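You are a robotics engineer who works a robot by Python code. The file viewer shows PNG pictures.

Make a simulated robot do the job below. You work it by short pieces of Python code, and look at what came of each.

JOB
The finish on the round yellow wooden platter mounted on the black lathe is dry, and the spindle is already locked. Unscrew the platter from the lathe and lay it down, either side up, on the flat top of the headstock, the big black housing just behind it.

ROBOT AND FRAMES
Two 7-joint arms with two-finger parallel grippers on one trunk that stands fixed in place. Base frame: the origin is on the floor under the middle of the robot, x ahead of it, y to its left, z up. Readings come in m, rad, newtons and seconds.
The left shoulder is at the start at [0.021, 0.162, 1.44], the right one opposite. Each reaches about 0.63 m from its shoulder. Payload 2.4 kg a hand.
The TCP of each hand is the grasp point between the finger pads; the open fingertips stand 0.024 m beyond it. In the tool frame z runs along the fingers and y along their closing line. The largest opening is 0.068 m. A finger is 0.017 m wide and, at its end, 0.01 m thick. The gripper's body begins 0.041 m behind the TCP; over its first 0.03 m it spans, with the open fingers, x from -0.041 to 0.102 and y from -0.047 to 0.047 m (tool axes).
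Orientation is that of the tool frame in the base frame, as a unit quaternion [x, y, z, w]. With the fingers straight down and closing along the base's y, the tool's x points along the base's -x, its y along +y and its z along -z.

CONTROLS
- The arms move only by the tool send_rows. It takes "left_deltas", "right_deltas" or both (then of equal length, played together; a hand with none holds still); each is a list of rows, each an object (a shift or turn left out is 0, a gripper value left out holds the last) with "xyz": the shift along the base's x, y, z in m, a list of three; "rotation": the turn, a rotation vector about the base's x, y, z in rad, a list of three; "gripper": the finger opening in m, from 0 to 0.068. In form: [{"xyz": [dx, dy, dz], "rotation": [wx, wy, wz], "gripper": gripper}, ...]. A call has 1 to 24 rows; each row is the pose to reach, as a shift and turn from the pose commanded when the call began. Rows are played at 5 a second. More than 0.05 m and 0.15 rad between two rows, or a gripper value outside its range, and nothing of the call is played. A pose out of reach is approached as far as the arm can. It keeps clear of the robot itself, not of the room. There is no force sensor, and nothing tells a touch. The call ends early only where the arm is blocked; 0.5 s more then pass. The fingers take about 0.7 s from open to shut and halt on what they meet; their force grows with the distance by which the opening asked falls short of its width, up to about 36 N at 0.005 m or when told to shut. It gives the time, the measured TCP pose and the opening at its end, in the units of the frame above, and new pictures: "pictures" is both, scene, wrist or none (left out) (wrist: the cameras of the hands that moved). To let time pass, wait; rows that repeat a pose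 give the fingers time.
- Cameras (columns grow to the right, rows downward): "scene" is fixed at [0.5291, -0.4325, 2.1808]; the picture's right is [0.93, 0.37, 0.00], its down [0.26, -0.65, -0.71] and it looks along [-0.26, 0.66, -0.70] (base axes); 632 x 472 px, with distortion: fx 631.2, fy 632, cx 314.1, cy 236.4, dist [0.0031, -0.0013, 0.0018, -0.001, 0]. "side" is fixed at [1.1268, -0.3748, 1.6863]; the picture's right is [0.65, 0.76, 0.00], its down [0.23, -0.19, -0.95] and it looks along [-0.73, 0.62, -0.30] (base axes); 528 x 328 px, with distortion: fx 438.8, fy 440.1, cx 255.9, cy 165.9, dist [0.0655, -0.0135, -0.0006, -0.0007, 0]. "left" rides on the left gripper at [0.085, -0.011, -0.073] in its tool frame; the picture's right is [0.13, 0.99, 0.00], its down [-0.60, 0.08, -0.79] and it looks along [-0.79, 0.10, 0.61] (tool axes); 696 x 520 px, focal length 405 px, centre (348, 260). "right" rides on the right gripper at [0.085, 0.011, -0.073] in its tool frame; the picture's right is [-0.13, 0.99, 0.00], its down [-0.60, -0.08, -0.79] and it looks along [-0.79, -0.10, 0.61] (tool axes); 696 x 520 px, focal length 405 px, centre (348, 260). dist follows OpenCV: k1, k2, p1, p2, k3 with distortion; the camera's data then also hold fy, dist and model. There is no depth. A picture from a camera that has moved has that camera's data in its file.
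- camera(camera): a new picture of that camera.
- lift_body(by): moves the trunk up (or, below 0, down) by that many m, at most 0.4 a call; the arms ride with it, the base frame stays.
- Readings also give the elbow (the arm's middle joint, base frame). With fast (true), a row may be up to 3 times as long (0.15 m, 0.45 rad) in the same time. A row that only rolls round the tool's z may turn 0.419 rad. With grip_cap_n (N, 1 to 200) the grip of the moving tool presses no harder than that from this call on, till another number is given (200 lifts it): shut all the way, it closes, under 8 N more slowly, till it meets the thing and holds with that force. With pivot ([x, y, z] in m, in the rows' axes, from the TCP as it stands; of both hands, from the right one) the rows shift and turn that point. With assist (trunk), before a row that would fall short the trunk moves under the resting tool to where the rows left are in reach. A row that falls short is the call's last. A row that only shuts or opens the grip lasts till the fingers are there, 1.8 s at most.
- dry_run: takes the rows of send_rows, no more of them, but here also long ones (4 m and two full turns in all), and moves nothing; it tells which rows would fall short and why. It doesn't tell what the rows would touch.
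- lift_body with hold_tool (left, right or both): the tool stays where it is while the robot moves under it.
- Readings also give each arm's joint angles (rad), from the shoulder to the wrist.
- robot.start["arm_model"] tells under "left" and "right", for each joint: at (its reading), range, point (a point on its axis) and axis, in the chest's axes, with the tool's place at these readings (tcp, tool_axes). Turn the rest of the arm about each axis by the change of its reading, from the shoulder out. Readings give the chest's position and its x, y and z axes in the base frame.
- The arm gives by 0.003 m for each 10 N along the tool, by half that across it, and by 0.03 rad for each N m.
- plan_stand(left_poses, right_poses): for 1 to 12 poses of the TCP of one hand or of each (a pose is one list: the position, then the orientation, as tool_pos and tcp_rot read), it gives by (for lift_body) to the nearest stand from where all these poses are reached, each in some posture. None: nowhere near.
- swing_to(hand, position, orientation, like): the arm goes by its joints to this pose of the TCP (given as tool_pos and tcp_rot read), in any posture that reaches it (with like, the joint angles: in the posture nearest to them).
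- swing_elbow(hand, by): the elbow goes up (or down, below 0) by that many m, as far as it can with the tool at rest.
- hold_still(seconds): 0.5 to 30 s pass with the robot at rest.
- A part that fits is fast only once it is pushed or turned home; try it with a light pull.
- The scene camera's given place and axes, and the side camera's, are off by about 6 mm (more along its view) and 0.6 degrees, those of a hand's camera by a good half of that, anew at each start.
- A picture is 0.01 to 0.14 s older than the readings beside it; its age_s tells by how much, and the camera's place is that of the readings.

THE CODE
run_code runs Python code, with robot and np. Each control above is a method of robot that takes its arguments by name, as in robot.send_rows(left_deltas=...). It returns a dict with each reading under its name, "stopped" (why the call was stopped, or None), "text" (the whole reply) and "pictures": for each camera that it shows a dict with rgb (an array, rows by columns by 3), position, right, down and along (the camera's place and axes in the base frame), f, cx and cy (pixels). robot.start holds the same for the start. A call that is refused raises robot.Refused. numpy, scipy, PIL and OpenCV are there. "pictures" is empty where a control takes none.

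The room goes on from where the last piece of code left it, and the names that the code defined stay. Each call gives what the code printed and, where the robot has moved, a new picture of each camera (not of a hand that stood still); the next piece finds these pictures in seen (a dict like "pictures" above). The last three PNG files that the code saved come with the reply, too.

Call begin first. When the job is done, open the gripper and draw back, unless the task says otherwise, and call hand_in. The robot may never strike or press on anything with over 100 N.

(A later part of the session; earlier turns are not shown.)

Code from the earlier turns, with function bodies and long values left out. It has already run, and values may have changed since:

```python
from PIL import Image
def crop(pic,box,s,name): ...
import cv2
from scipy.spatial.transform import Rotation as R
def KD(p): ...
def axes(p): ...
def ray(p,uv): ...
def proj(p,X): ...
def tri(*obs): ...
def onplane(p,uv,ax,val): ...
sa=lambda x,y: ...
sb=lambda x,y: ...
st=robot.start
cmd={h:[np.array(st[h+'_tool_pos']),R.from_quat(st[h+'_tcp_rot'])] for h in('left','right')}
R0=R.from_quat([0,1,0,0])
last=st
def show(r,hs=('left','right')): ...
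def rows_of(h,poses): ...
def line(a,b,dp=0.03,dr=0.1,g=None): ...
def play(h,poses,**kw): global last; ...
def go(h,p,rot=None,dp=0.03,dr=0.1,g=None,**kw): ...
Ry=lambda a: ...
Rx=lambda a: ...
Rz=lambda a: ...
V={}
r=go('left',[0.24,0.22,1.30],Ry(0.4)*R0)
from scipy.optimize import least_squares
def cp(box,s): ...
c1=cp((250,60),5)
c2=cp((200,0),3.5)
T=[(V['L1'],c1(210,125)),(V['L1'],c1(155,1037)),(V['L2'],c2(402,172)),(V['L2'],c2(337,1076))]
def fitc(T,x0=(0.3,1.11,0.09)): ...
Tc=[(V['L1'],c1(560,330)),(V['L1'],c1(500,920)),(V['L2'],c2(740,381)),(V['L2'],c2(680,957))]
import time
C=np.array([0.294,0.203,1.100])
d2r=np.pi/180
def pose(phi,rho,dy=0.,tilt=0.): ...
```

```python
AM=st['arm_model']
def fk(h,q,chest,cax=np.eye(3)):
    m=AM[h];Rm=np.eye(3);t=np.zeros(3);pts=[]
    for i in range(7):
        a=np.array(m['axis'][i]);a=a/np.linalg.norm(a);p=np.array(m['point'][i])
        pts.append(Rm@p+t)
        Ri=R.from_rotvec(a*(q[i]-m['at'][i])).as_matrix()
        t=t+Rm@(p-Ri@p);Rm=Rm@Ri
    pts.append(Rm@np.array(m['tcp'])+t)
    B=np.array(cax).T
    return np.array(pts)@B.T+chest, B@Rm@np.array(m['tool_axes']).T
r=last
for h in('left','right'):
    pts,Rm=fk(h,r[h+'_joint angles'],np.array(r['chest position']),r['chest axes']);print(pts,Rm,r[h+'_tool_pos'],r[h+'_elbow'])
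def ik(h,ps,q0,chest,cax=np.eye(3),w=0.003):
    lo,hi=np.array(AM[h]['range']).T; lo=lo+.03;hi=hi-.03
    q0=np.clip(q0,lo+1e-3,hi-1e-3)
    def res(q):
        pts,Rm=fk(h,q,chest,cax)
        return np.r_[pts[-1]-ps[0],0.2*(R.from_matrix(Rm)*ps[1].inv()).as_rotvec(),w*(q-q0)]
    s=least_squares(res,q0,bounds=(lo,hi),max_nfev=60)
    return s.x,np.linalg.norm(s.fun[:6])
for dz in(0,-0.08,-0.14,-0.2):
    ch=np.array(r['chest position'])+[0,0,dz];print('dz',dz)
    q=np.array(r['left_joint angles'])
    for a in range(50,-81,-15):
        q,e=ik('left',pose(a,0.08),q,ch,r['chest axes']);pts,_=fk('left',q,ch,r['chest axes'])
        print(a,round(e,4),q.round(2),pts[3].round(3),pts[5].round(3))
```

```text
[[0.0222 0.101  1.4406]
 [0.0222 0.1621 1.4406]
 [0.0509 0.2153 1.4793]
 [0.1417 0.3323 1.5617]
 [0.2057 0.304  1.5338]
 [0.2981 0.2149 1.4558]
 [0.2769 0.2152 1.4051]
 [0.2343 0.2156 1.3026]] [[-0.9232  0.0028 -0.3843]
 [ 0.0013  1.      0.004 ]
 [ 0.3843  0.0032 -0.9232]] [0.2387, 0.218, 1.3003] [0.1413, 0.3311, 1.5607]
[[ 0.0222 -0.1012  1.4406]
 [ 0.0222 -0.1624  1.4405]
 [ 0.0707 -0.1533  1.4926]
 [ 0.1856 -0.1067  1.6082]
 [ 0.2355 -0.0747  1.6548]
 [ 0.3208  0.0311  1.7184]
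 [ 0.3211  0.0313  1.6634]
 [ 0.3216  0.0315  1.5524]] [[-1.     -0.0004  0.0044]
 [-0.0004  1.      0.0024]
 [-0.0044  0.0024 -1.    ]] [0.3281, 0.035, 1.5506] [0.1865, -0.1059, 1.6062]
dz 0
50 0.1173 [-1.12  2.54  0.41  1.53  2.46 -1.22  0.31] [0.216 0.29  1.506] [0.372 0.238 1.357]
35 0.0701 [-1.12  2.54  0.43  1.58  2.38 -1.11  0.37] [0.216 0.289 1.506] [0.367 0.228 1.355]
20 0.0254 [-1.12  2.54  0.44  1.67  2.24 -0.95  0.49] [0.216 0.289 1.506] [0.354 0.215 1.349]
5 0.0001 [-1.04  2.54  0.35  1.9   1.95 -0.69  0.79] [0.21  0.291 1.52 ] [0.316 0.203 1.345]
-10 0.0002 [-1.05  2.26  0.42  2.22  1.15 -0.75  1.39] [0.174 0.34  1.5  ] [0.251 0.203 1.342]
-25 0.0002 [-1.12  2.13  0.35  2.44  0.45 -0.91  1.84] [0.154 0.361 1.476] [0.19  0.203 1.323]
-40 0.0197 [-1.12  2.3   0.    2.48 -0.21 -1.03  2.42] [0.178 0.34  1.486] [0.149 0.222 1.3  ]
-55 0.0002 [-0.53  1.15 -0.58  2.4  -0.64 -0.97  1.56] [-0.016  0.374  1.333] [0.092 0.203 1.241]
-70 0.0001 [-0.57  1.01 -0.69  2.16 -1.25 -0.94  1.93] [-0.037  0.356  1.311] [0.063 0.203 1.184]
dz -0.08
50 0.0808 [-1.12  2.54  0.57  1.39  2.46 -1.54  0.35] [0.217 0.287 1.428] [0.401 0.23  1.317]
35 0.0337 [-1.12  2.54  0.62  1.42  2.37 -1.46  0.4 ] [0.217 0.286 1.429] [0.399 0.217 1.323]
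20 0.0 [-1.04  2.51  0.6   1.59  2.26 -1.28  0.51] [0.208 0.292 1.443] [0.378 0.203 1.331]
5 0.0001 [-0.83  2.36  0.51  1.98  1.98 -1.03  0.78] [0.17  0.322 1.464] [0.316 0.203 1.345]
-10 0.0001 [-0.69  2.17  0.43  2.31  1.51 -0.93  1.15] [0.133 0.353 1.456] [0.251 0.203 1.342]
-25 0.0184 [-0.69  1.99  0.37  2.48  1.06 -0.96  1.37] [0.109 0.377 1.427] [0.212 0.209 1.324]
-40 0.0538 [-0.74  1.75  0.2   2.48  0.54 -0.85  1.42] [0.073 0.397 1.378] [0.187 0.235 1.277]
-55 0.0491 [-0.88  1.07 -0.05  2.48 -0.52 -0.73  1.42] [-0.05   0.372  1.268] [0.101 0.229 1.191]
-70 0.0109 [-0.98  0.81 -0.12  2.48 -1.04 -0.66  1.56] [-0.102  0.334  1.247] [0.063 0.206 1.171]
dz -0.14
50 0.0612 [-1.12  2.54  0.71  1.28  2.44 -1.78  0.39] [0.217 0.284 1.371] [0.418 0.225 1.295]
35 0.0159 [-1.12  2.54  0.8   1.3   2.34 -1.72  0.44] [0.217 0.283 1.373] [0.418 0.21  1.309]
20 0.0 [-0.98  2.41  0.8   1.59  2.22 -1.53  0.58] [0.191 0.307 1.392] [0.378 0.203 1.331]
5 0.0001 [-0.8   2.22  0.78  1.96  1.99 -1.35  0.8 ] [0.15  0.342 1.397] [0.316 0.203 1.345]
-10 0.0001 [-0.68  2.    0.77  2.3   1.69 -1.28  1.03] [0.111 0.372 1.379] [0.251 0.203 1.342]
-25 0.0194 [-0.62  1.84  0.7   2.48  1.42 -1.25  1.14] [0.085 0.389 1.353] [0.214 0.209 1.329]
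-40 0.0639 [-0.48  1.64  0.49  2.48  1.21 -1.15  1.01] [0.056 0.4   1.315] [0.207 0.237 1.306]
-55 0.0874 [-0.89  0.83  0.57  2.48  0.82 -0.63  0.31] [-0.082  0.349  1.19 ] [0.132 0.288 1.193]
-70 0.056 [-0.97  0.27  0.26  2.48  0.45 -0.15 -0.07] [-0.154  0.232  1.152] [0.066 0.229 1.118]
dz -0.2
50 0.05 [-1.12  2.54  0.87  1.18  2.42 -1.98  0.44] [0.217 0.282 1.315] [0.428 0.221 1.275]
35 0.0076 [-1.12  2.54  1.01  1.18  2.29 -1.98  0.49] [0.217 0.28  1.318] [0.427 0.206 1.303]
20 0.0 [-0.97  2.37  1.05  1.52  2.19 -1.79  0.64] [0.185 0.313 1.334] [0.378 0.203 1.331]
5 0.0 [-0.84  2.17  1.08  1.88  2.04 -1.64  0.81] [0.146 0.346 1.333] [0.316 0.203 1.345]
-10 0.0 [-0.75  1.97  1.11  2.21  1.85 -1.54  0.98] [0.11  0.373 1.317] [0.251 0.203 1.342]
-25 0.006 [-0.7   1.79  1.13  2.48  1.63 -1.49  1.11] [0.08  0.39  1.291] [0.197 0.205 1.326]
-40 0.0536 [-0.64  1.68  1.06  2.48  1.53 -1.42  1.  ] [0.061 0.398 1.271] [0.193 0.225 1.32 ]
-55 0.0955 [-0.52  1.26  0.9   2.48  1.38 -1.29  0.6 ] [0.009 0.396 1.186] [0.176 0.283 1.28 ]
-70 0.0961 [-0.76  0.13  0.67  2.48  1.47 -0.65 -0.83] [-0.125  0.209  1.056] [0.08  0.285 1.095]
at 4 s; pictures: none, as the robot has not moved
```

```python
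rng=np.random.default_rng(0)
lo,hi=np.array(AM['left']['range']).T
t0=time.time()
def fkq(h,q):
    m=AM[h];Rm=np.eye(3);t=np.zeros(3);pts=[];axs=[]
    for i in range(7):
        a=AX[h][i];p=PT[h][i]
        pts.append(Rm@p+t);axs.append(Rm@a)
        th=q[i]-m['at'][i];K=KK[h][i]
        Ri=np.eye(3)+np.sin(th)*K+(1-np.cos(th))*K@K
        t=t+Rm@(p-Ri@p);Rm=Rm@Ri
    pts.append(Rm@np.array(m['tcp'])+t)
    return np.array(pts),np.array(axs),Rm@np.array(m['tool_axes']).T
AX={h:[np.array(a)/np.linalg.norm(a) for a in AM[h]['axis']] for h in AM};PT={h:np.array(AM[h]['point']) for h in AM}
KK={h:[np.array([[0,-a[2],a[1]],[a[2],0,-a[0]],[-a[1],a[0],0]]) for a in AX[h]] for h in AM}
def ik2(h,ps,q,chest,it=25,mg=0.06):
    q=np.array(q,float);Rt=ps[1].as_matrix();pt=ps[0]-chest
    for k in range(it):
        pts,axs,Rm=fkq(h,q);E=Rt@Rm.T
        w=cv2.Rodrigues(E)[0][:,0]
        e=np.r_[pt-pts[-1],0.2*w]
        if np.linalg.norm(e)<3e-4:break
        J=np.vstack([np.cross(axs,pts[-1]-pts[:7]).T,0.2*axs.T])
        free=np.ones(7,bool)
        for _ in range(3):
            Jf=J*free;dq=Jf.T@np.linalg.solve(Jf@Jf.T+1e-4*np.eye(6),e)
            b=((q+dq<lo+mg)|(q+dq>hi-mg))&free
            if not b.any():break
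            free&=~b
        q=np.clip(q+np.clip(dq,-.4,.4),lo+mg,hi-mg)
    return q,np.linalg.norm(e),pts+chest
res=[]
for dz in(0.1,0.05,0,-0.08,-0.16,-0.24):
  ch=np.array([0.009,0.004,1.44+dz])
  for flip in(0,1):
    def ps_(a):
        p=pose(a,0.08);return (p[0],p[1]*Rz(np.pi) if flip else p[1])
    best=[]
    for k in range(40):
        a0=rng.choice([10,-10,-40,-70])
        q,e,pts=ik2('left',ps_(a0),rng.uniform(lo,hi),ch,60)
        if e>1e-3:continue
        ends=[]
        for s in(5,-5):
            a=a0;qq=q;pp=pts
            while abs(a)<130:
                q2,e,p2=ik2('left',ps_(a+s),qq,ch,12)
                if e>1e-3 or abs(q2-qq).max()>0.5:break
                a+=s;qq=q2;pp=p2
            ends.append((a,qq,pp[3]))
        best.append((ends[0][0]-ends[1][0],ends))
    best.sort(key=lambda b:-b[0])
    for b in best[:2]:print(dz,flip,b[0],[(e[0],e[1].round(2).tolist(),e[2].round(2).tolist()) for e in b[1]])
print(time.time()-t0)
```

```text
0.1 0 120 [(np.int64(30), [0.85, 0.29, -0.8, 0.57, 0.86, -1.77, 0.14], [0.21, 0.21, 1.4]), (np.int64(-90), [-0.27, -0.13, 0.59, 0.82, -0.67, 1.17, 0.35], [-0.02, 0.15, 1.3])]
0.1 0 120 [(np.int64(30), [1.03, 0.36, -1.54, 0.57, 1.54, -1.58, 0.21], [0.22, 0.22, 1.42]), (np.int64(-90), [0.06, 0.48, -1.59, 0.82, -1.53, -1.53, 2.81], [0.04, 0.25, 1.32])]
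0.1 1 120 [(np.int64(30), [0.97, 0.35, -1.29, 0.58, 1.32, -1.65, -2.94], [0.22, 0.22, 1.41]), (np.int64(-90), [-0.08, 0.46, -1.23, 0.82, -1.83, -1.39, -0.32], [0.02, 0.25, 1.32])]
0.1 1 120 [(np.int64(30), [1.12, 0.35, -1.87, 0.58, 1.84, -1.49, -2.94], [0.23, 0.22, 1.43]), (np.int64(-90), [0.25, 0.43, -2.12, 0.82, -1.1, -1.72, -0.29], [0.07, 0.24, 1.32])]
0.05 0 140 [(np.int64(35), [1.26, 0.36, -2.0, 0.61, 1.99, -1.62, 0.2], [0.24, 0.22, 1.41]), (np.int64(-105), [0.11, 0.35, -1.74, 0.55, -1.46, -1.8, 2.94], [0.05, 0.22, 1.26])]
0.05 0 140 [(np.int64(35), [1.17, 0.38, -1.69, 0.61, 1.72, -1.71, 0.23], [0.24, 0.23, 1.4]), (np.int64(-105), [0.11, 0.35, -1.75, 0.56, -1.45, -1.8, 2.94], [0.05, 0.22, 1.26])]
0.05 1 140 [(np.int64(35), [1.24, 0.36, -1.95, 0.61, 1.95, -1.64, -2.93], [0.24, 0.22, 1.41]), (np.int64(-105), [0.18, 0.32, -2.01, 0.54, -1.2, -1.87, -0.18], [0.06, 0.22, 1.26])]
0.05 1 140 [(np.int64(35), [0.99, 0.35, -1.05, 0.62, 1.14, -1.89, -2.94], [0.23, 0.22, 1.37]), (np.int64(-105), [-0.12, 0.27, -0.79, 0.54, -2.32, -1.57, -0.12], [0.02, 0.21, 1.25])]
0 0 60 [(np.int64(-55), [-0.79, 0.82, -0.21, 2.41, 2.65, 0.77, -1.99], [-0.08, 0.33, 1.3]), (np.int64(-115), [-0.18, -0.11, 0.6, 0.72, 2.6, -1.58, -2.85], [0.0, 0.15, 1.2])]
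0 0 60 [(np.int64(-55), [-0.69, -0.32, 0.39, 2.41, 0.56, -0.84, -0.69], [-0.1, 0.1, 1.25]), (np.int64(-115), [-0.2, 0.27, -0.54, 0.72, 0.58, 1.59, -0.12], [0.0, 0.22, 1.21])]
0 1 65 [(np.int64(40), [1.22, 0.36, -1.56, 0.57, -1.5, 1.92, 0.22], [0.24, 0.22, 1.36]), (np.int64(-25), [0.14, 1.21, -0.67, 2.44, -2.57, 1.32, 1.08], [0.06, 0.38, 1.34])]
0 1 60 [(np.int64(-55), [-0.8, 0.78, -0.19, 2.41, -0.46, -0.75, -2.05], [-0.08, 0.33, 1.3]), (np.int64(-115), [-0.17, -0.12, 0.65, 0.72, -0.59, 1.59, -2.83], [0.0, 0.15, 1.2])]
-0.08 0 60 [(np.int64(45), [1.6, 0.28, -2.44, 0.62, 2.46, -1.92, 0.14], [0.26, 0.21, 1.35]), (np.int64(-15), [1.64, 1.32, -1.77, 2.42, 1.25, -1.36, 1.15], [0.11, 0.39, 1.36])]
-0.08 0 60 [(np.int64(45), [1.59, 0.3, -2.37, 0.62, 2.39, -1.94, 0.16], [0.26, 0.22, 1.35]), (np.int64(-15), [1.55, 1.32, -1.68, 2.42, 1.24, -1.38, 1.14], [0.11, 0.39, 1.36])]
-0.08 1 60 [(np.int64(45), [1.59, 0.29, -2.41, 0.62, -0.72, 1.93, 0.15], [0.26, 0.21, 1.35]), (np.int64(-15), [2.0, 1.27, -2.17, 2.42, -1.87, 1.25, 1.18], [0.11, 0.39, 1.39])]
-0.08 1 60 [(np.int64(45), [1.58, 0.3, -2.35, 0.62, -0.77, 1.94, 0.16], [0.26, 0.22, 1.35]), (np.int64(-15), [2.21, 1.21, -2.41, 2.42, -1.85, 1.16, 1.21], [0.12, 0.38, 1.41])]
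-0.16 0 55 [(np.int64(40), [1.9, 0.45, -2.33, 0.98, -0.74, 1.94, -2.81], [0.24, 0.25, 1.34]), (np.int64(-15), [1.2, 1.23, -0.86, 2.39, -1.63, 1.79, -2.06], [0.12, 0.38, 1.26])]
-0.16 0 40 [(np.int64(25), [-0.99, 2.49, 0.79, 1.46, -0.83, 1.65, -2.63], [0.2, 0.29, 1.38]), (np.int64(-15), [-0.36, 2.07, 0.49, 2.39, -1.43, 1.15, -2.09], [0.09, 0.37, 1.39])]
-0.16 1 55 [(np.int64(40), [1.91, 0.45, -2.35, 0.98, -0.72, 1.94, 0.32], [0.24, 0.25, 1.34]), (np.int64(-15), [1.81, 1.3, -1.54, 2.39, -1.57, 1.58, 1.09], [0.11, 0.39, 1.3])]
-0.16 1 55 [(np.int64(40), [1.92, 0.44, -2.36, 0.98, -0.72, 1.93, 0.32], [0.24, 0.25, 1.34]), (np.int64(-15), [2.63, 1.17, -2.47, 2.39, -1.47, 1.27, 1.07], [0.09, 0.38, 1.37])]
-0.24 0 50 [(np.int64(25), [-0.89, 2.5, 0.93, 1.32, 2.35, -1.91, 0.53], [0.19, 0.29, 1.32]), (np.int64(-25), [0.12, 2.15, 0.33, 2.43, 1.93, -1.14, 0.97], [0.03, 0.36, 1.34])]
-0.24 0 50 [(np.int64(25), [-0.93, 2.48, 1.0, 1.32, -0.83, 1.94, -2.58], [0.19, 0.29, 1.31]), (np.int64(-25), [-0.08, 1.96, 0.61, 2.43, -1.3, 1.35, -2.1], [0.05, 0.38, 1.3])]
-0.24 1 55 [(np.int64(30), [2.25, 0.52, -2.38, 1.19, -0.67, 1.94, 0.4], [0.2, 0.27, 1.32]), (np.int64(-25), [2.41, 1.32, -1.79, 2.43, -1.38, 1.61, 1.1], [0.08, 0.39, 1.26])]
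-0.24 1 50 [(np.int64(25), [-0.89, 2.5, 0.92, 1.32, -0.79, 1.91, 0.53], [0.19, 0.29, 1.32]), (np.int64(-25), [0.12, 2.15, 0.33, 2.43, -1.21, 1.14, 0.97], [0.03, 0.36, 1.34])]
12.28076958656311
at 4 s; pictures: none, as the robot has not moved
```

```python
def sync(r,hs=('left','right')):
    global last; last=r
    for h in hs: cmd[h]=[np.array(r[h+'_tool_pos']),R.from_quat(r[h+'_tcp_rot'])]
r=go('left',[0.235,0.21,1.31],Ry(0.1)*R0); show(r,['left'])
r=robot.lift_body(by=0.06,hold_tool='left'); sync(r); show(r)
ps=line(cmd['right'],(np.array([0.27,-0.30,1.60]),R0))
print(robot.dry_run(right_deltas=rows_of('right',ps))['text'])
```

```text
t 5.3 stopped None chest [0.0068, 0.0031, 1.4404]
  left [0.2348, 0.2087, 1.3102] err [-0.0002 -0.0013  0.0002] rerr [-0.0021 -0.006  -0.0019] gap 0.068 
    q [-0.389, 2.21, 0.353, 2.33, 2.025, -1.159, 0.873] elb [0.1008, 0.3487, 1.567]
t 6.9 stopped None chest [0.0063, 0.0033, 1.4983]
  left [0.2343, 0.2105, 1.311] err [0. 0. 0.] rerr [0. 0. 0.] gap 0.068 
    q [-0.625, 2.243, 0.309, 2.332, 1.81, -0.963, 0.969] elb [0.1311, 0.3426, 1.6081]
  right [0.3268, 0.0354, 1.6111] err [0. 0. 0.] rerr [0. 0. 0.] gap 0.0679 
    q [2.393, -0.141, -1.785, 0.637, -0.799, 2.018, -2.271] elb [0.1859, -0.1038, 1.664]
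every row is in reach
at 7 s; pictures: scene, right, left, side
```

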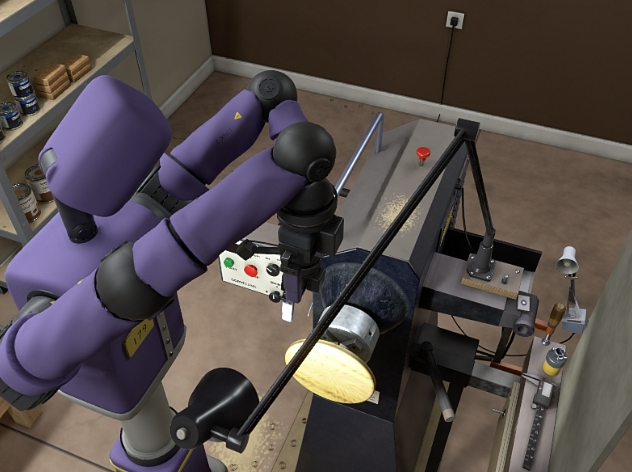

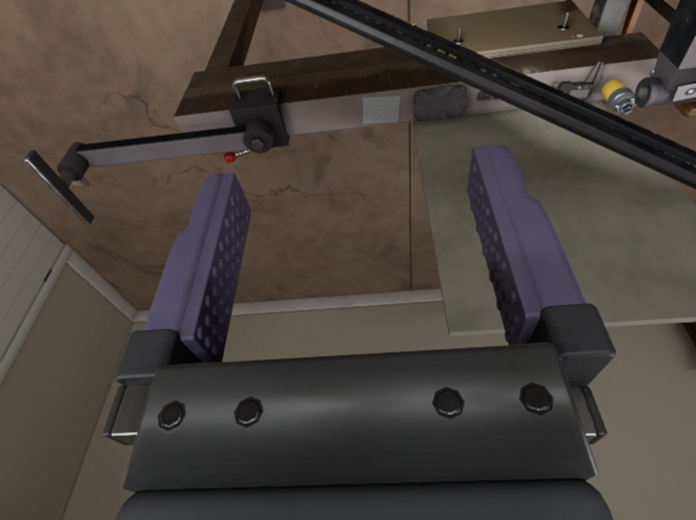

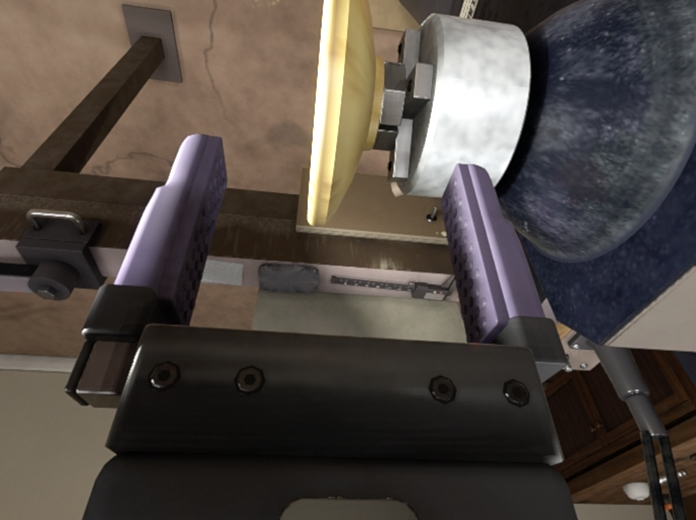

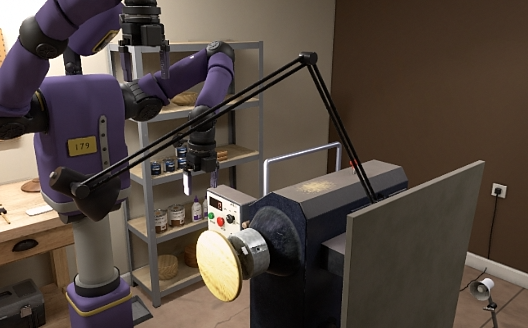

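```python
V['L3']=seen['left']
ps=line(cmd['right'],(np.array([0.25,-0.32,1.61]),R0))
r=play('right',ps); show(r,['right'])
r=robot.swing_elbow(hand='left',by=-0.14); last=r; show(r,['left']); print(r['text'])
```

```text
t 9.8 stopped None chest [0.0056, -0.0003, 1.4994]
  right [0.2597, -0.279, 1.6075] err [ 0.0097  0.041  -0.0025] rerr [0.004 0.    0.   ] gap 0.0679 
    q [2.967, 0.857, -2.424, 1.447, -0.846, 2.016, -2.761] elb [0.0715, -0.3306, 1.6669]
t 11.0 stopped None chest [0.0052, -0.0003, 1.4981]
  left [0.2348, 0.2071, 1.3105] err [ 0.0005 -0.0034 -0.0005] rerr [ 0.002  -0.     -0.0001] gap 0.068 
    q [-1.093, 1.915, 0.93, 2.327, 1.639, -1.377, 1.031] elb [0.1172, 0.3789, 1.5311]
time: 11.0
left_tool_pos: [0.2348, 0.2071, 1.3105]
left_tcp_rot: [0.001, 0.999, 0.001, -0.049]
left_finger_gap: 0.068
left_joint angles: [-1.093, 1.915, 0.93, 2.327, 1.639, -1.377, 1.031]
left_elbow: [0.1172, 0.3789, 1.5311]
left hand out of reach, approached as far as the arm can: row 1
right_tool_pos: [0.2605, -0.277, 1.6087]
right_tcp_rot: [0.0, 1.0, 0.001, 0.0]
right_finger_gap: 0.0679
right_joint angles: [2.967, 0.85, -2.423, 1.436, -0.845, 2.021, -2.765]
right_elbow: [0.0694, -0.3308, 1.665]
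trunk travel left (down, up): [-0.712, 0.137]
chest position: [0.0052, -0.0003, 1.4981]
chest axes: [[1.0, 0.0, -0.0051], [0.0, 1.0, 0.0], [0.0051, 0.0, 1.0]]
at 11 s; pictures: scene, right, side
```

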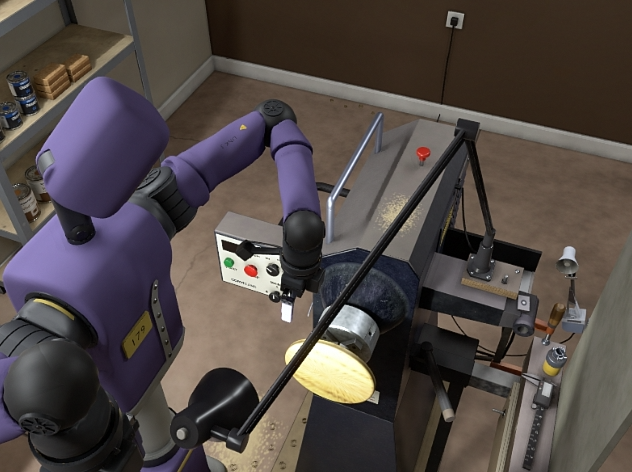

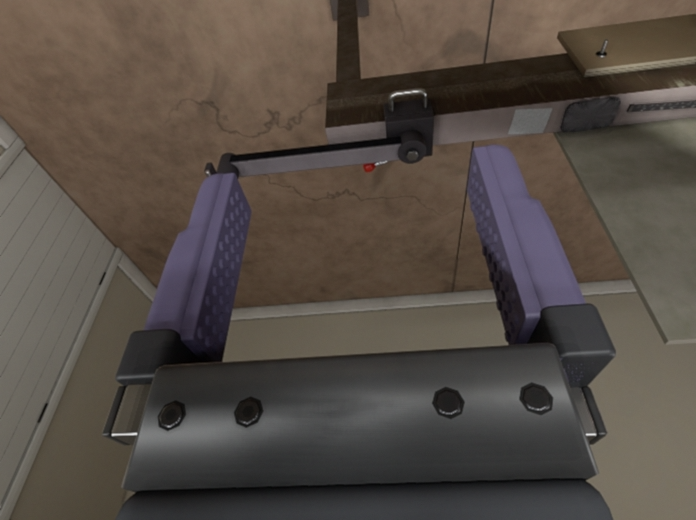

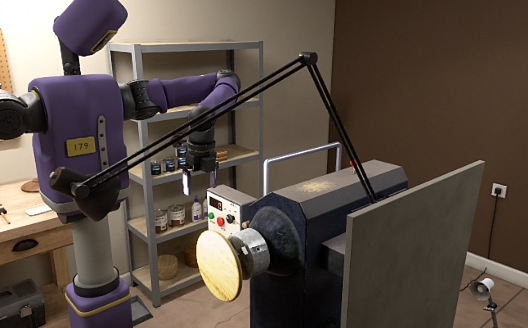

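```python
sync(r)
ch=np.array([0.009,0.002,1.498])
qc=np.array(r['left_joint angles'])
tg=(np.array([0.235,0.215,1.32]),Ry(0.1)*R0)
for q0 in([1.0,1.25,-1.3,2.33,0.9,-1.2,1.0],[1.5,1.25,-1.6,2.33,1.2,-1.2,1.0],[0.6,1.25,-1.0,2.33,1.2,-1.2,1.0]):
    q,e,pts=ik2('left',tg,q0,ch,60);print(q.round(2),e,pts[3])
    for s in np.linspace(0,1,7):
        pts,_,Rm=fkq('left',qc+(q-qc)*s);print('   ',(pts[[3,5,7]]+ch).round(3).tolist())
```

```text
[ 1.2   1.3  -1.23  2.31  1.57 -1.68  1.  ] 7.958973205585297e-07 [0.1085 0.3849 1.4758]
    [[0.12, 0.379, 1.532], [0.25, 0.206, 1.478], [0.235, 0.207, 1.313]]
    [[0.087, 0.39, 1.539], [0.242, 0.238, 1.488], [0.229, 0.248, 1.323]]
    [[0.061, 0.397, 1.528], [0.233, 0.262, 1.489], [0.22, 0.268, 1.324]]
    [[0.049, 0.4, 1.506], [0.229, 0.27, 1.484], [0.215, 0.268, 1.319]]
    [[0.057, 0.399, 1.483], [0.233, 0.263, 1.478], [0.217, 0.252, 1.313]]
    [[0.079, 0.393, 1.471], [0.242, 0.243, 1.478], [0.225, 0.231, 1.313]]
    [[0.108, 0.385, 1.476], [0.252, 0.215, 1.485], [0.235, 0.215, 1.32]]
[ 1.56  1.32 -1.63  2.31  1.61 -1.58  0.99] 9.432416208395513e-06 [0.1096 0.3856 1.4971]
    [[0.12, 0.379, 1.532], [0.25, 0.206, 1.478], [0.235, 0.207, 1.313]]
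    [[0.085, 0.39, 1.541], [0.241, 0.241, 1.488], [0.228, 0.25, 1.323]]
    [[0.057, 0.397, 1.53], [0.231, 0.265, 1.488], [0.218, 0.268, 1.322]]
    [[0.047, 0.4, 1.507], [0.227, 0.272, 1.481], [0.214, 0.262, 1.315]]
    [[0.058, 0.399, 1.486], [0.233, 0.262, 1.475], [0.218, 0.242, 1.31]]
    [[0.083, 0.393, 1.481], [0.243, 0.239, 1.476], [0.226, 0.222, 1.312]]
    [[0.11, 0.386, 1.497], [0.252, 0.215, 1.485], [0.235, 0.215, 1.32]]
[ 0.93  1.26 -0.92  2.31  1.54 -1.77  0.99] 2.301246821211884e-05 [0.1079 0.3822 1.4561]
    [[0.12, 0.379, 1.532], [0.25, 0.206, 1.478], [0.235, 0.207, 1.313]]
    [[0.088, 0.39, 1.536], [0.242, 0.237, 1.488], [0.229, 0.247, 1.323]]
    [[0.062, 0.397, 1.524], [0.234, 0.26, 1.49], [0.22, 0.269, 1.324]]
    [[0.05, 0.4, 1.501], [0.229, 0.269, 1.485], [0.214, 0.27, 1.32]]
    [[0.056, 0.398, 1.477], [0.232, 0.264, 1.48], [0.216, 0.257, 1.315]]
    [[0.077, 0.392, 1.459], [0.241, 0.244, 1.479], [0.224, 0.236, 1.314]]
    [[0.108, 0.382, 1.456], [0.252, 0.215, 1.485], [0.235, 0.215, 1.32]]
at 11 s; pictures: none, as the robot has not moved
```

```python
r=robot.swing_to(hand='left',position=tg[0].tolist(),orientation=tg[1].as_quat().tolist(),like=[1.2,1.3,-1.23,2.31,1.57,-1.68,1.0]); last=r
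cmd['left']=[tg[0].copy(),tg[1]]; show(r,['left'])
for rho in(0.08,0.13):
  for a0 in (20,30):
    A=np.arange(a0,-91,-10)
    ps=[pose(a,rho) for a in A]
    print(rho,A,robot.dry_run(left_deltas=rows_of('left',ps))['text'])
```

```text
t 15.4 stopped None chest [0.0051, 0.0001, 1.5014]
  left [0.2345, 0.2159, 1.3188] err [-0.0005  0.0009 -0.0012] rerr [-0.0019 -0.002   0.0021] gap 0.068 
    q [1.166, 1.299, -1.197, 2.32, 1.562, -1.679, 1.005] elb [0.1049, 0.3847, 1.4731]
0.08 [ 20  10   0 -10 -20 -30 -40 -50 -60 -70 -80 -90] every row is in reach
0.08 [ 30  20  10   0 -10 -20 -30 -40 -50 -60 -70 -80 -90] every row is in reach
0.13 [ 20  10   0 -10 -20 -30 -40 -50 -60 -70 -80 -90] every row is in reach
0.13 [ 30  20  10   0 -10 -20 -30 -40 -50 -60 -70 -80 -90] every row is in reach
at 15 s; pictures: scene, left, side
```

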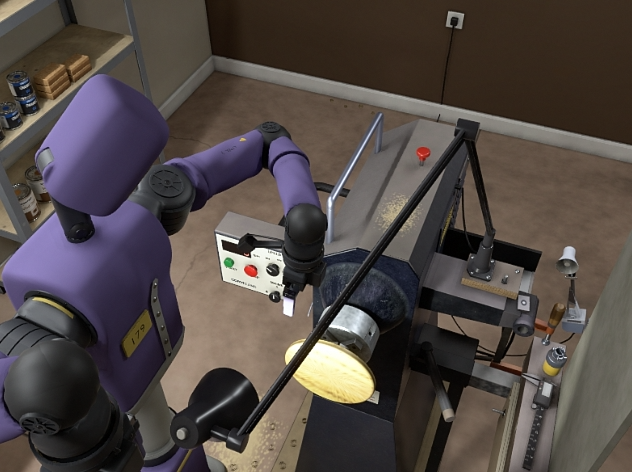

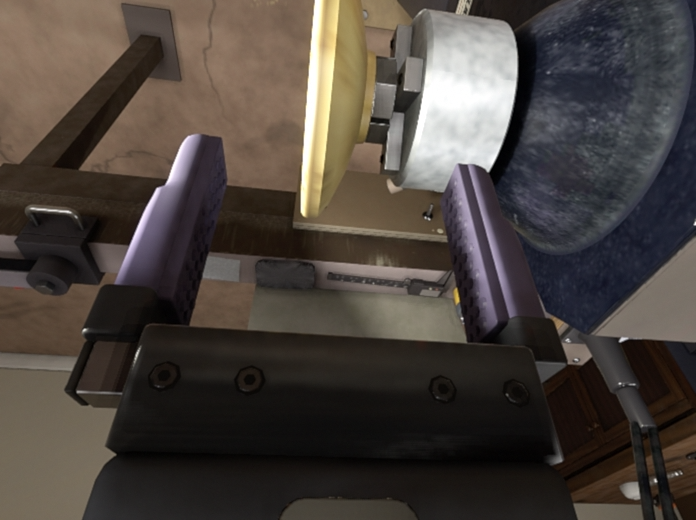

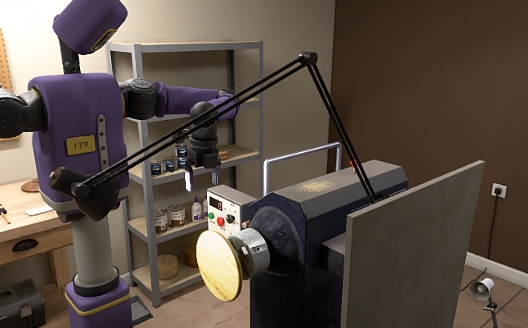

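```python
def arc(a0,a1,rho,dy0=0,dy1=None,step=6,g=None,tilt=0):
    n=int(max(1,np.ceil(abs(a1-a0)/step))); dy1=dy0 if dy1 is None else dy1
    return [pose(a0+(a1-a0)*k/n,rho,dy0+(dy1-dy0)*k/n,tilt)+(g,) for k in range(1,n+1)]
def snap(c='left'):
    return robot.camera(camera=c)['pictures'][c]
r=go('left',*pose(0,0.17)); 
r=go('left',*pose(22,0.14)); show(r,['left']); robot.hold_still(seconds=0.5); V['A22']=snap()
pa=22
for a in(-10,-40):
    r=play('left',arc(pa,a,0.14));pa=a; show(r,['left']); robot.hold_still(seconds=0.5); V['A%d'%a]=snap()
Image.fromarray(np.hstack([V[k]['rgb'][:340,180:560] for k in('A22','A-10','A-40')])).save('a.png')
```

```text
t 18.0 stopped None chest [0.0058, -0.0011, 1.5011]
  left [0.3464, 0.2018, 1.231] err [-0.     -0.0012  0.0012] rerr [0.0004 0.0002 0.002 ] gap 0.068 
    q [1.141, 0.691, -1.325, 1.26, 1.468, -1.761, 0.559] elb [0.2053, 0.2943, 1.4234]
t 20.3 stopped None chest [0.0066, 0.0009, 1.5019]
  left [0.2705, 0.2036, 1.2381] err [0.0008 0.0006 0.0002] rerr [-0.0043  0.0003  0.0036] gap 0.068 
    q [0.953, 1.23, -1.353, 2.272, 1.023, -1.335, 1.084] elb [0.1097, 0.375, 1.4443]
t 21.9 stopped None chest [0.0068, 0.0008, 1.5019]
  left [0.2359, 0.203, 1.2248] err [0.0319 0.     0.0176] rerr [ 0.0007  0.2625 -0.0019] gap 0.068 
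    q [0.744, 1.379, -1.45, 2.515, 0.457, -1.185, 1.361] elb [0.0735, 0.3941, 1.4503]
at 22 s; pictures: scene, left, side, a.png
```

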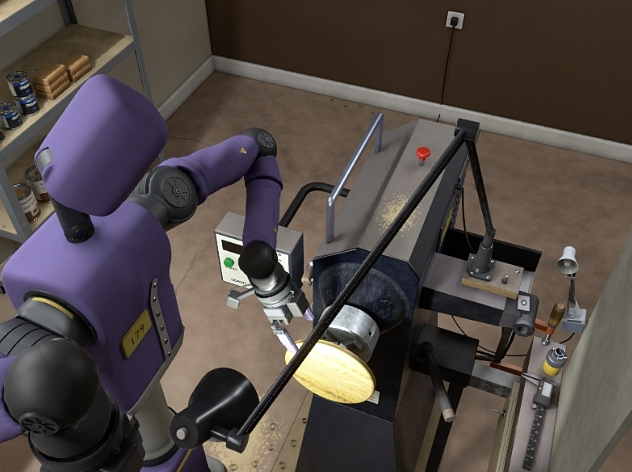

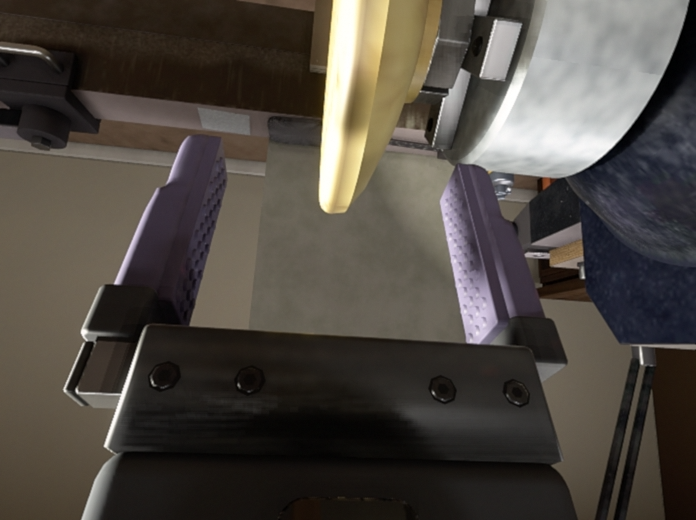

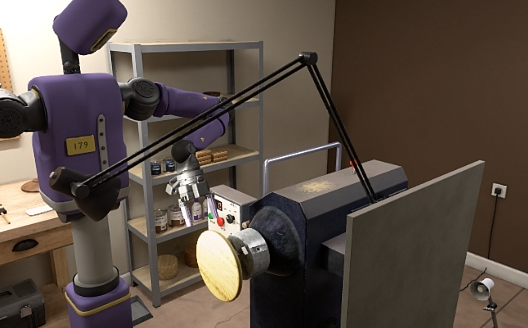

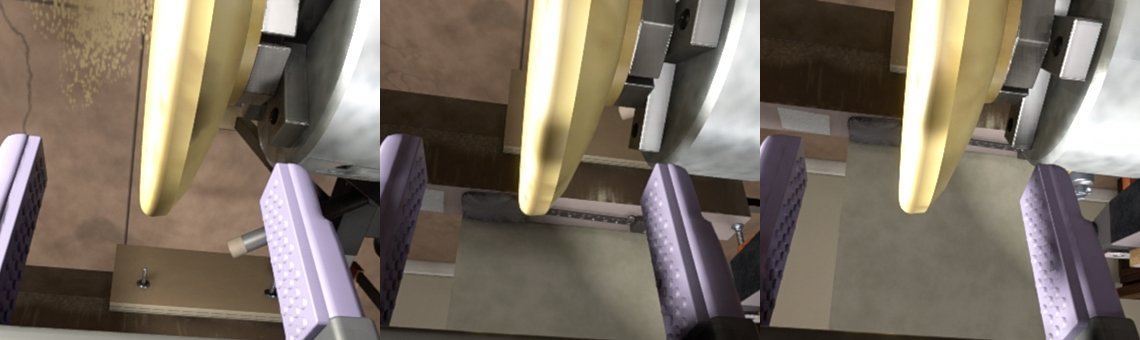

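```python
print(last['text'])
sync(last,['left'])
ims=[]
for k,(u,v) in [('A22',(334,213)),('A-10',(334,213)),('A-40',(334,211)),('L3',(317,224)),('L2',(296,306)),('L2',(315,49)),('L1',(281,267)),('L1',(292,85))]:
    im=Image.fromarray(V[k]['rgb']).crop((u-20,v-15,u+20,v+15)).resize((320,240),Image.BICUBIC);ims.append(np.array(im))
Image.fromarray(np.vstack([np.hstack(ims[:4]),np.hstack(ims[4:])])).save('a.png')
crop(V['A-10'],(280,0,520,240),5,'b.png')
```

```text
time: 21.9
left_tool_pos: [0.2359, 0.203, 1.2248]
left_tcp_rot: [0.001, 0.976, 0.0, 0.216]
left_finger_gap: 0.068
left_joint angles: [0.744, 1.379, -1.45, 2.515, 0.457, -1.185, 1.361]
left_elbow: [0.0735, 0.3941, 1.4503]
left hand out of reach, approached as far as the arm can: row 3 (row 3: joint 4 at its end (1 is at the shoulder); short by 0.008 m and 0.052 rad)
right_tool_pos: [0.2612, -0.2785, 1.6084]
right_tcp_rot: [0.0, 1.0, 0.001, 0.0]
right_finger_gap: 0.0679
right_joint angles: [2.967, 0.855, -2.428, 1.449, -0.846, 2.012, -2.763]
right_elbow: [0.0692, -0.3312, 1.667]
left joints allow a turn about the tool's z of: [4.538, -1.745]
trunk travel left (down, up): [-0.712, 0.137]
chest position: [0.0068, 0.0008, 1.5019]
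chest axes: [[1.0, 0.0, -0.0051], [0.0, 1.0, 0.0], [0.0051, 0.0, 1.0]]
at 22 s; pictures: a.png, b.png
```

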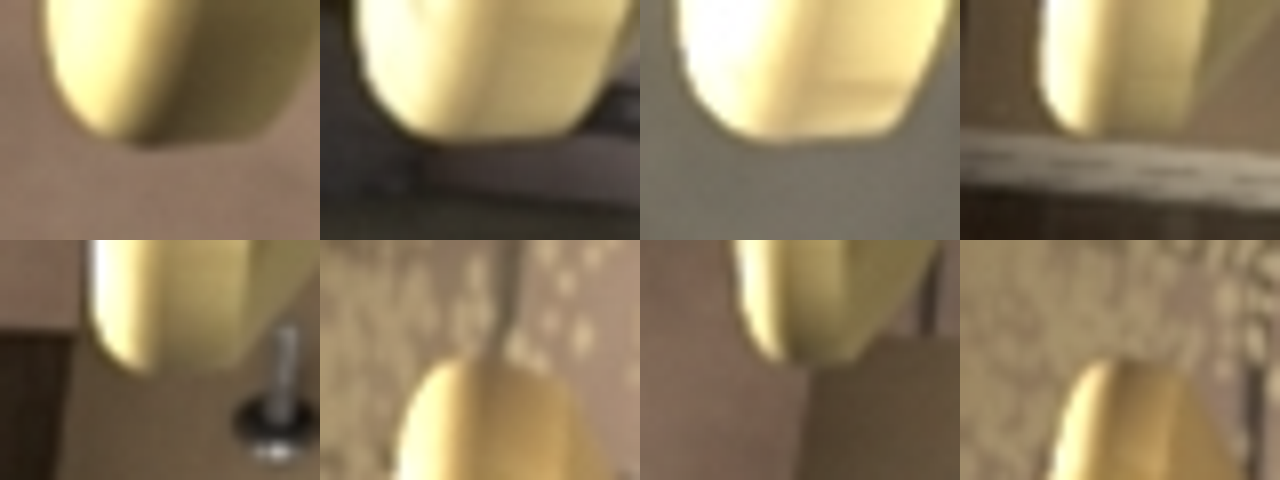

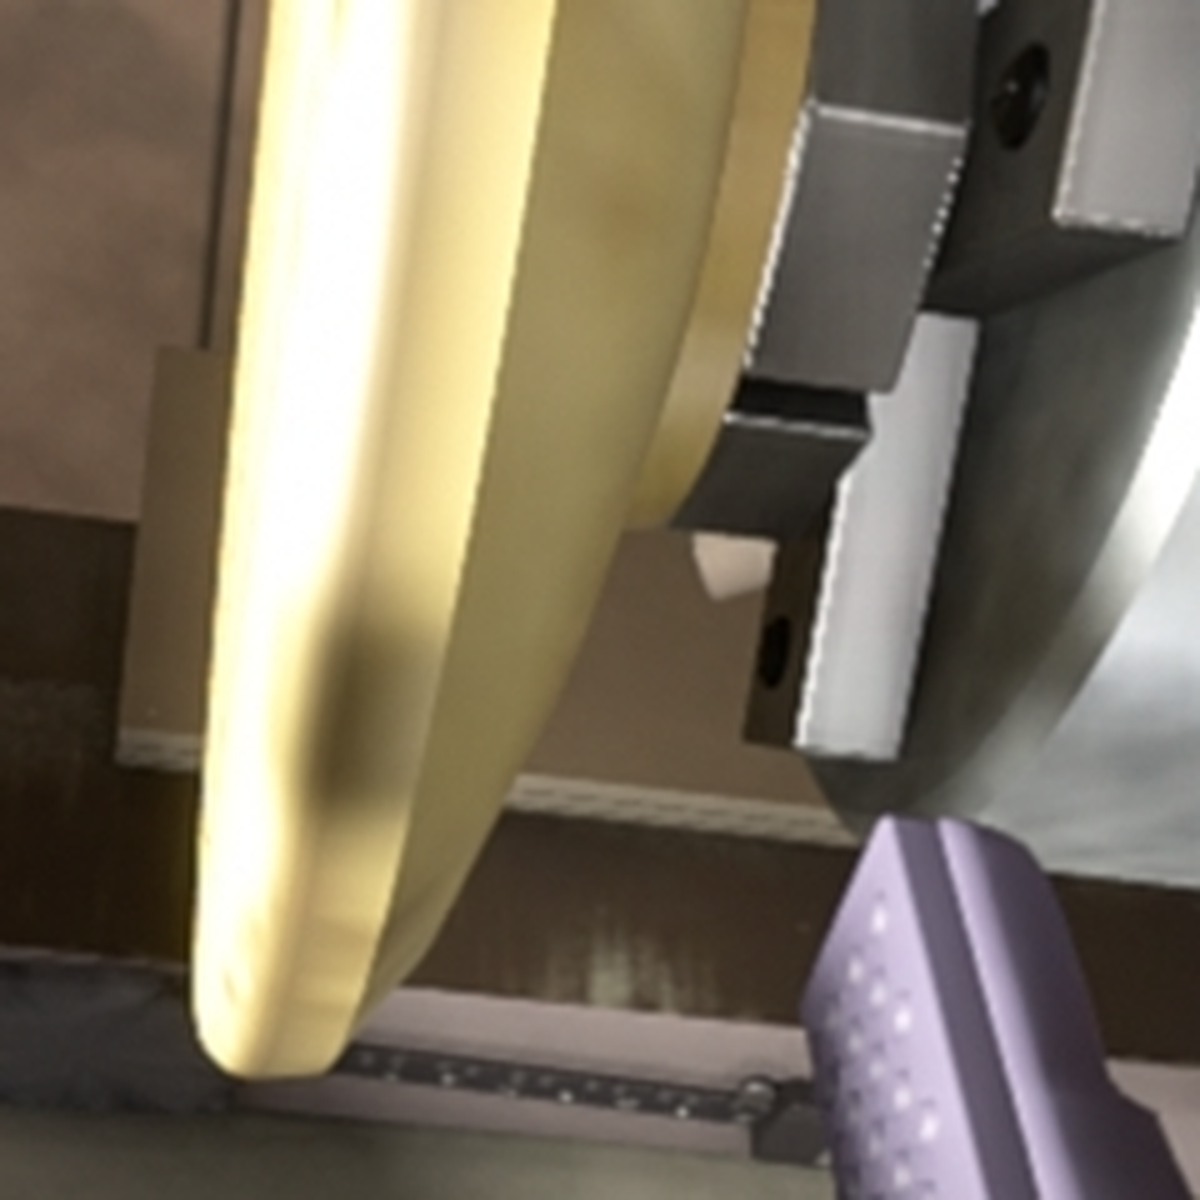

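```python
def tp(u,v,x,y): return (u-20+(x%320+.5)/8-.5, v-15+(y%240+.5)/8-.5)
T=[(V['A22'],tp(334,213,150,148)),(V['A-10'],tp(334,213,465,144)),(V['A-40'],tp(334,211,780,144)),(V['L3'],tp(317,224,1110,137)),
   (V['L2'],tp(296,306,165,378)),(V['L2'],tp(315,49,480,355)),(V['L1'],tp(281,267,800,367)),(V['L1'],tp(292,85,1125,358))]
print(*fitc(T),sep='\n')
def fit2(T):
    def res(x):
        o_=[]
        for p,uv in T:
            o,d=ray(p,uv); o=o+x[3]*np.array(p['down'])+x[4]*np.array(p['along']); d=Ry(x[5]).apply(d)
            d2=d[[0,2]]/np.linalg.norm(d[[0,2]]); v=np.array(x[:2])-o[[0,2]]
            o_.append((abs(v[0]*d2[1]-v[1]*d2[0])-x[2])/0.0004)
        return np.r_[o_,x[3]/0.003,x[4]/0.003,x[5]/0.006]
    s=least_squares(res,[.294,1.1,.094,0,0,0],x_scale=0.01);return s.x,s.fun,np.sqrt(np.diag(np.linalg.inv(s.jac.T@s.jac)))
print(*fit2(T),sep='\n')
x=fit2(T)[0]
def prof(p,uv,c=x[:2]):
    o,d=ray(p,uv); t=((c-o[[0,2]])@d[[0,2]])/(d[[0,2]]@d[[0,2]]); X=o+t*d; return round(np.linalg.norm(X[[0,2]]-c),4),round(X[1],4)
cb=cp((280,0),5)
for uv in[(192,1000),(210,1060),(250,1078),(328,1070),(430,945),(500,812),(560,680),(622,528),(668,527),(810,535)]:
    print(uv,prof(V['A-10'],cb(*uv)))
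```

```text
[0.295  1.0965 0.0955]
[ 0.0012  0.0008  0.0001 -0.0012  0.0002 -0.0005 -0.001   0.0004]
[[0.3831 0.2039 1.1363]
 [0.3488 0.2032 1.1764]
 [0.3266 0.2022 1.1868]
 [0.3649 0.2029 1.1598]
 [0.3717 0.2029 1.1537]
 [0.2001 0.202  1.0926]
 [0.3758 0.2024 1.1457]
 [0.1998 0.202  1.085 ]]
[ 0.2964  1.0966  0.095  -0.002   0.0009 -0.0087]
[ 0.7307  1.057   0.1612 -2.5526  0.3371  0.1586  0.3136 -0.2056 -0.664   0.2878 -1.4549]
[0.0021 0.0023 0.0006 0.0026 0.0018 0.0022]
(192, 1000) (np.float64(0.0878), np.float64(0.1955))
(210, 1060) (np.float64(0.0939), np.float64(0.1979))
(250, 1078) (np.float64(0.0954), np.float64(0.2022))
(328, 1070) (np.float64(0.0938), np.float64(0.2104))
(430, 945) (np.float64(0.0795), np.float64(0.2207))
(500, 812) (np.float64(0.0646), np.float64(0.2274))
(560, 680) (np.float64(0.0501), np.float64(0.2327))
(622, 528) (np.float64(0.0338), np.float64(0.2376))
(668, 527) (np.float64(0.0331), np.float64(0.2426))
(810, 535) (np.float64(0.0321), np.float64(0.2584))
at 22 s; pictures: none, as the robot has not moved
```

```python
C=np.array([0.296,0.203,1.097])
def play(h,poses,**kw):
    global last
    for i in range(0,len(poses),24):
        ch=poses[i:i+24]
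        r=robot.send_rows(**{h+'_deltas':rows_of(h,ch)},**kw); last=r
        cmd[h]=[np.array(ch[-1][0],float),ch[-1][1]]
        r['ok']=True
        if r['stopped'] or 'out of reach' in r['text']:
            print('SHORT/STOPPED',r['stopped'],[l for l in r['text'].split('\n') if 'reach' in l or 'block' in l]); 
            cmd[h]=[np.array(r[h+'_tool_pos']),R.from_quat(r[h+'_tcp_rot'])]; r['ok']=False
            break
    return r
r=go('left',*pose(-5,0.16)); show(r,['left'])
r=go('left',[0.262,0.145,1.24],Ry(0.25)*R0); show(r,['left'])
robot.hold_still(seconds=0.5);V['F1']=snap()
crop(V['F1'],(280,0,640,340),3.5,'a.png')
crop(snap('scene'),(270,300,400,420),8,'b.png')
```

```text
t 23.8 stopped None chest [0.0071, 0.0007, 1.5019]
  left [0.2811, 0.2036, 1.2582] err [-0.001   0.0006  0.0018] rerr [ 0.0001  0.0012 -0.002 ] gap 0.068 
    q [1.021, 1.183, -1.286, 2.192, 1.199, -1.452, 0.995] elb [0.1212, 0.3757, 1.445]
t 25.5 stopped None chest [0.007, -0.0003, 1.4995]
  left [0.2617, 0.1458, 1.2413] err [-0.0003  0.0008  0.0013] rerr [ 0.0037  0.0027 -0.0025] gap 0.068 
    q [1.07, 0.876, -1.361, 1.991, 1.428, -1.649, 1.091] elb [0.1749, 0.3295, 1.4205]
at 26 s; pictures: scene, left, side, a.png, b.png
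```

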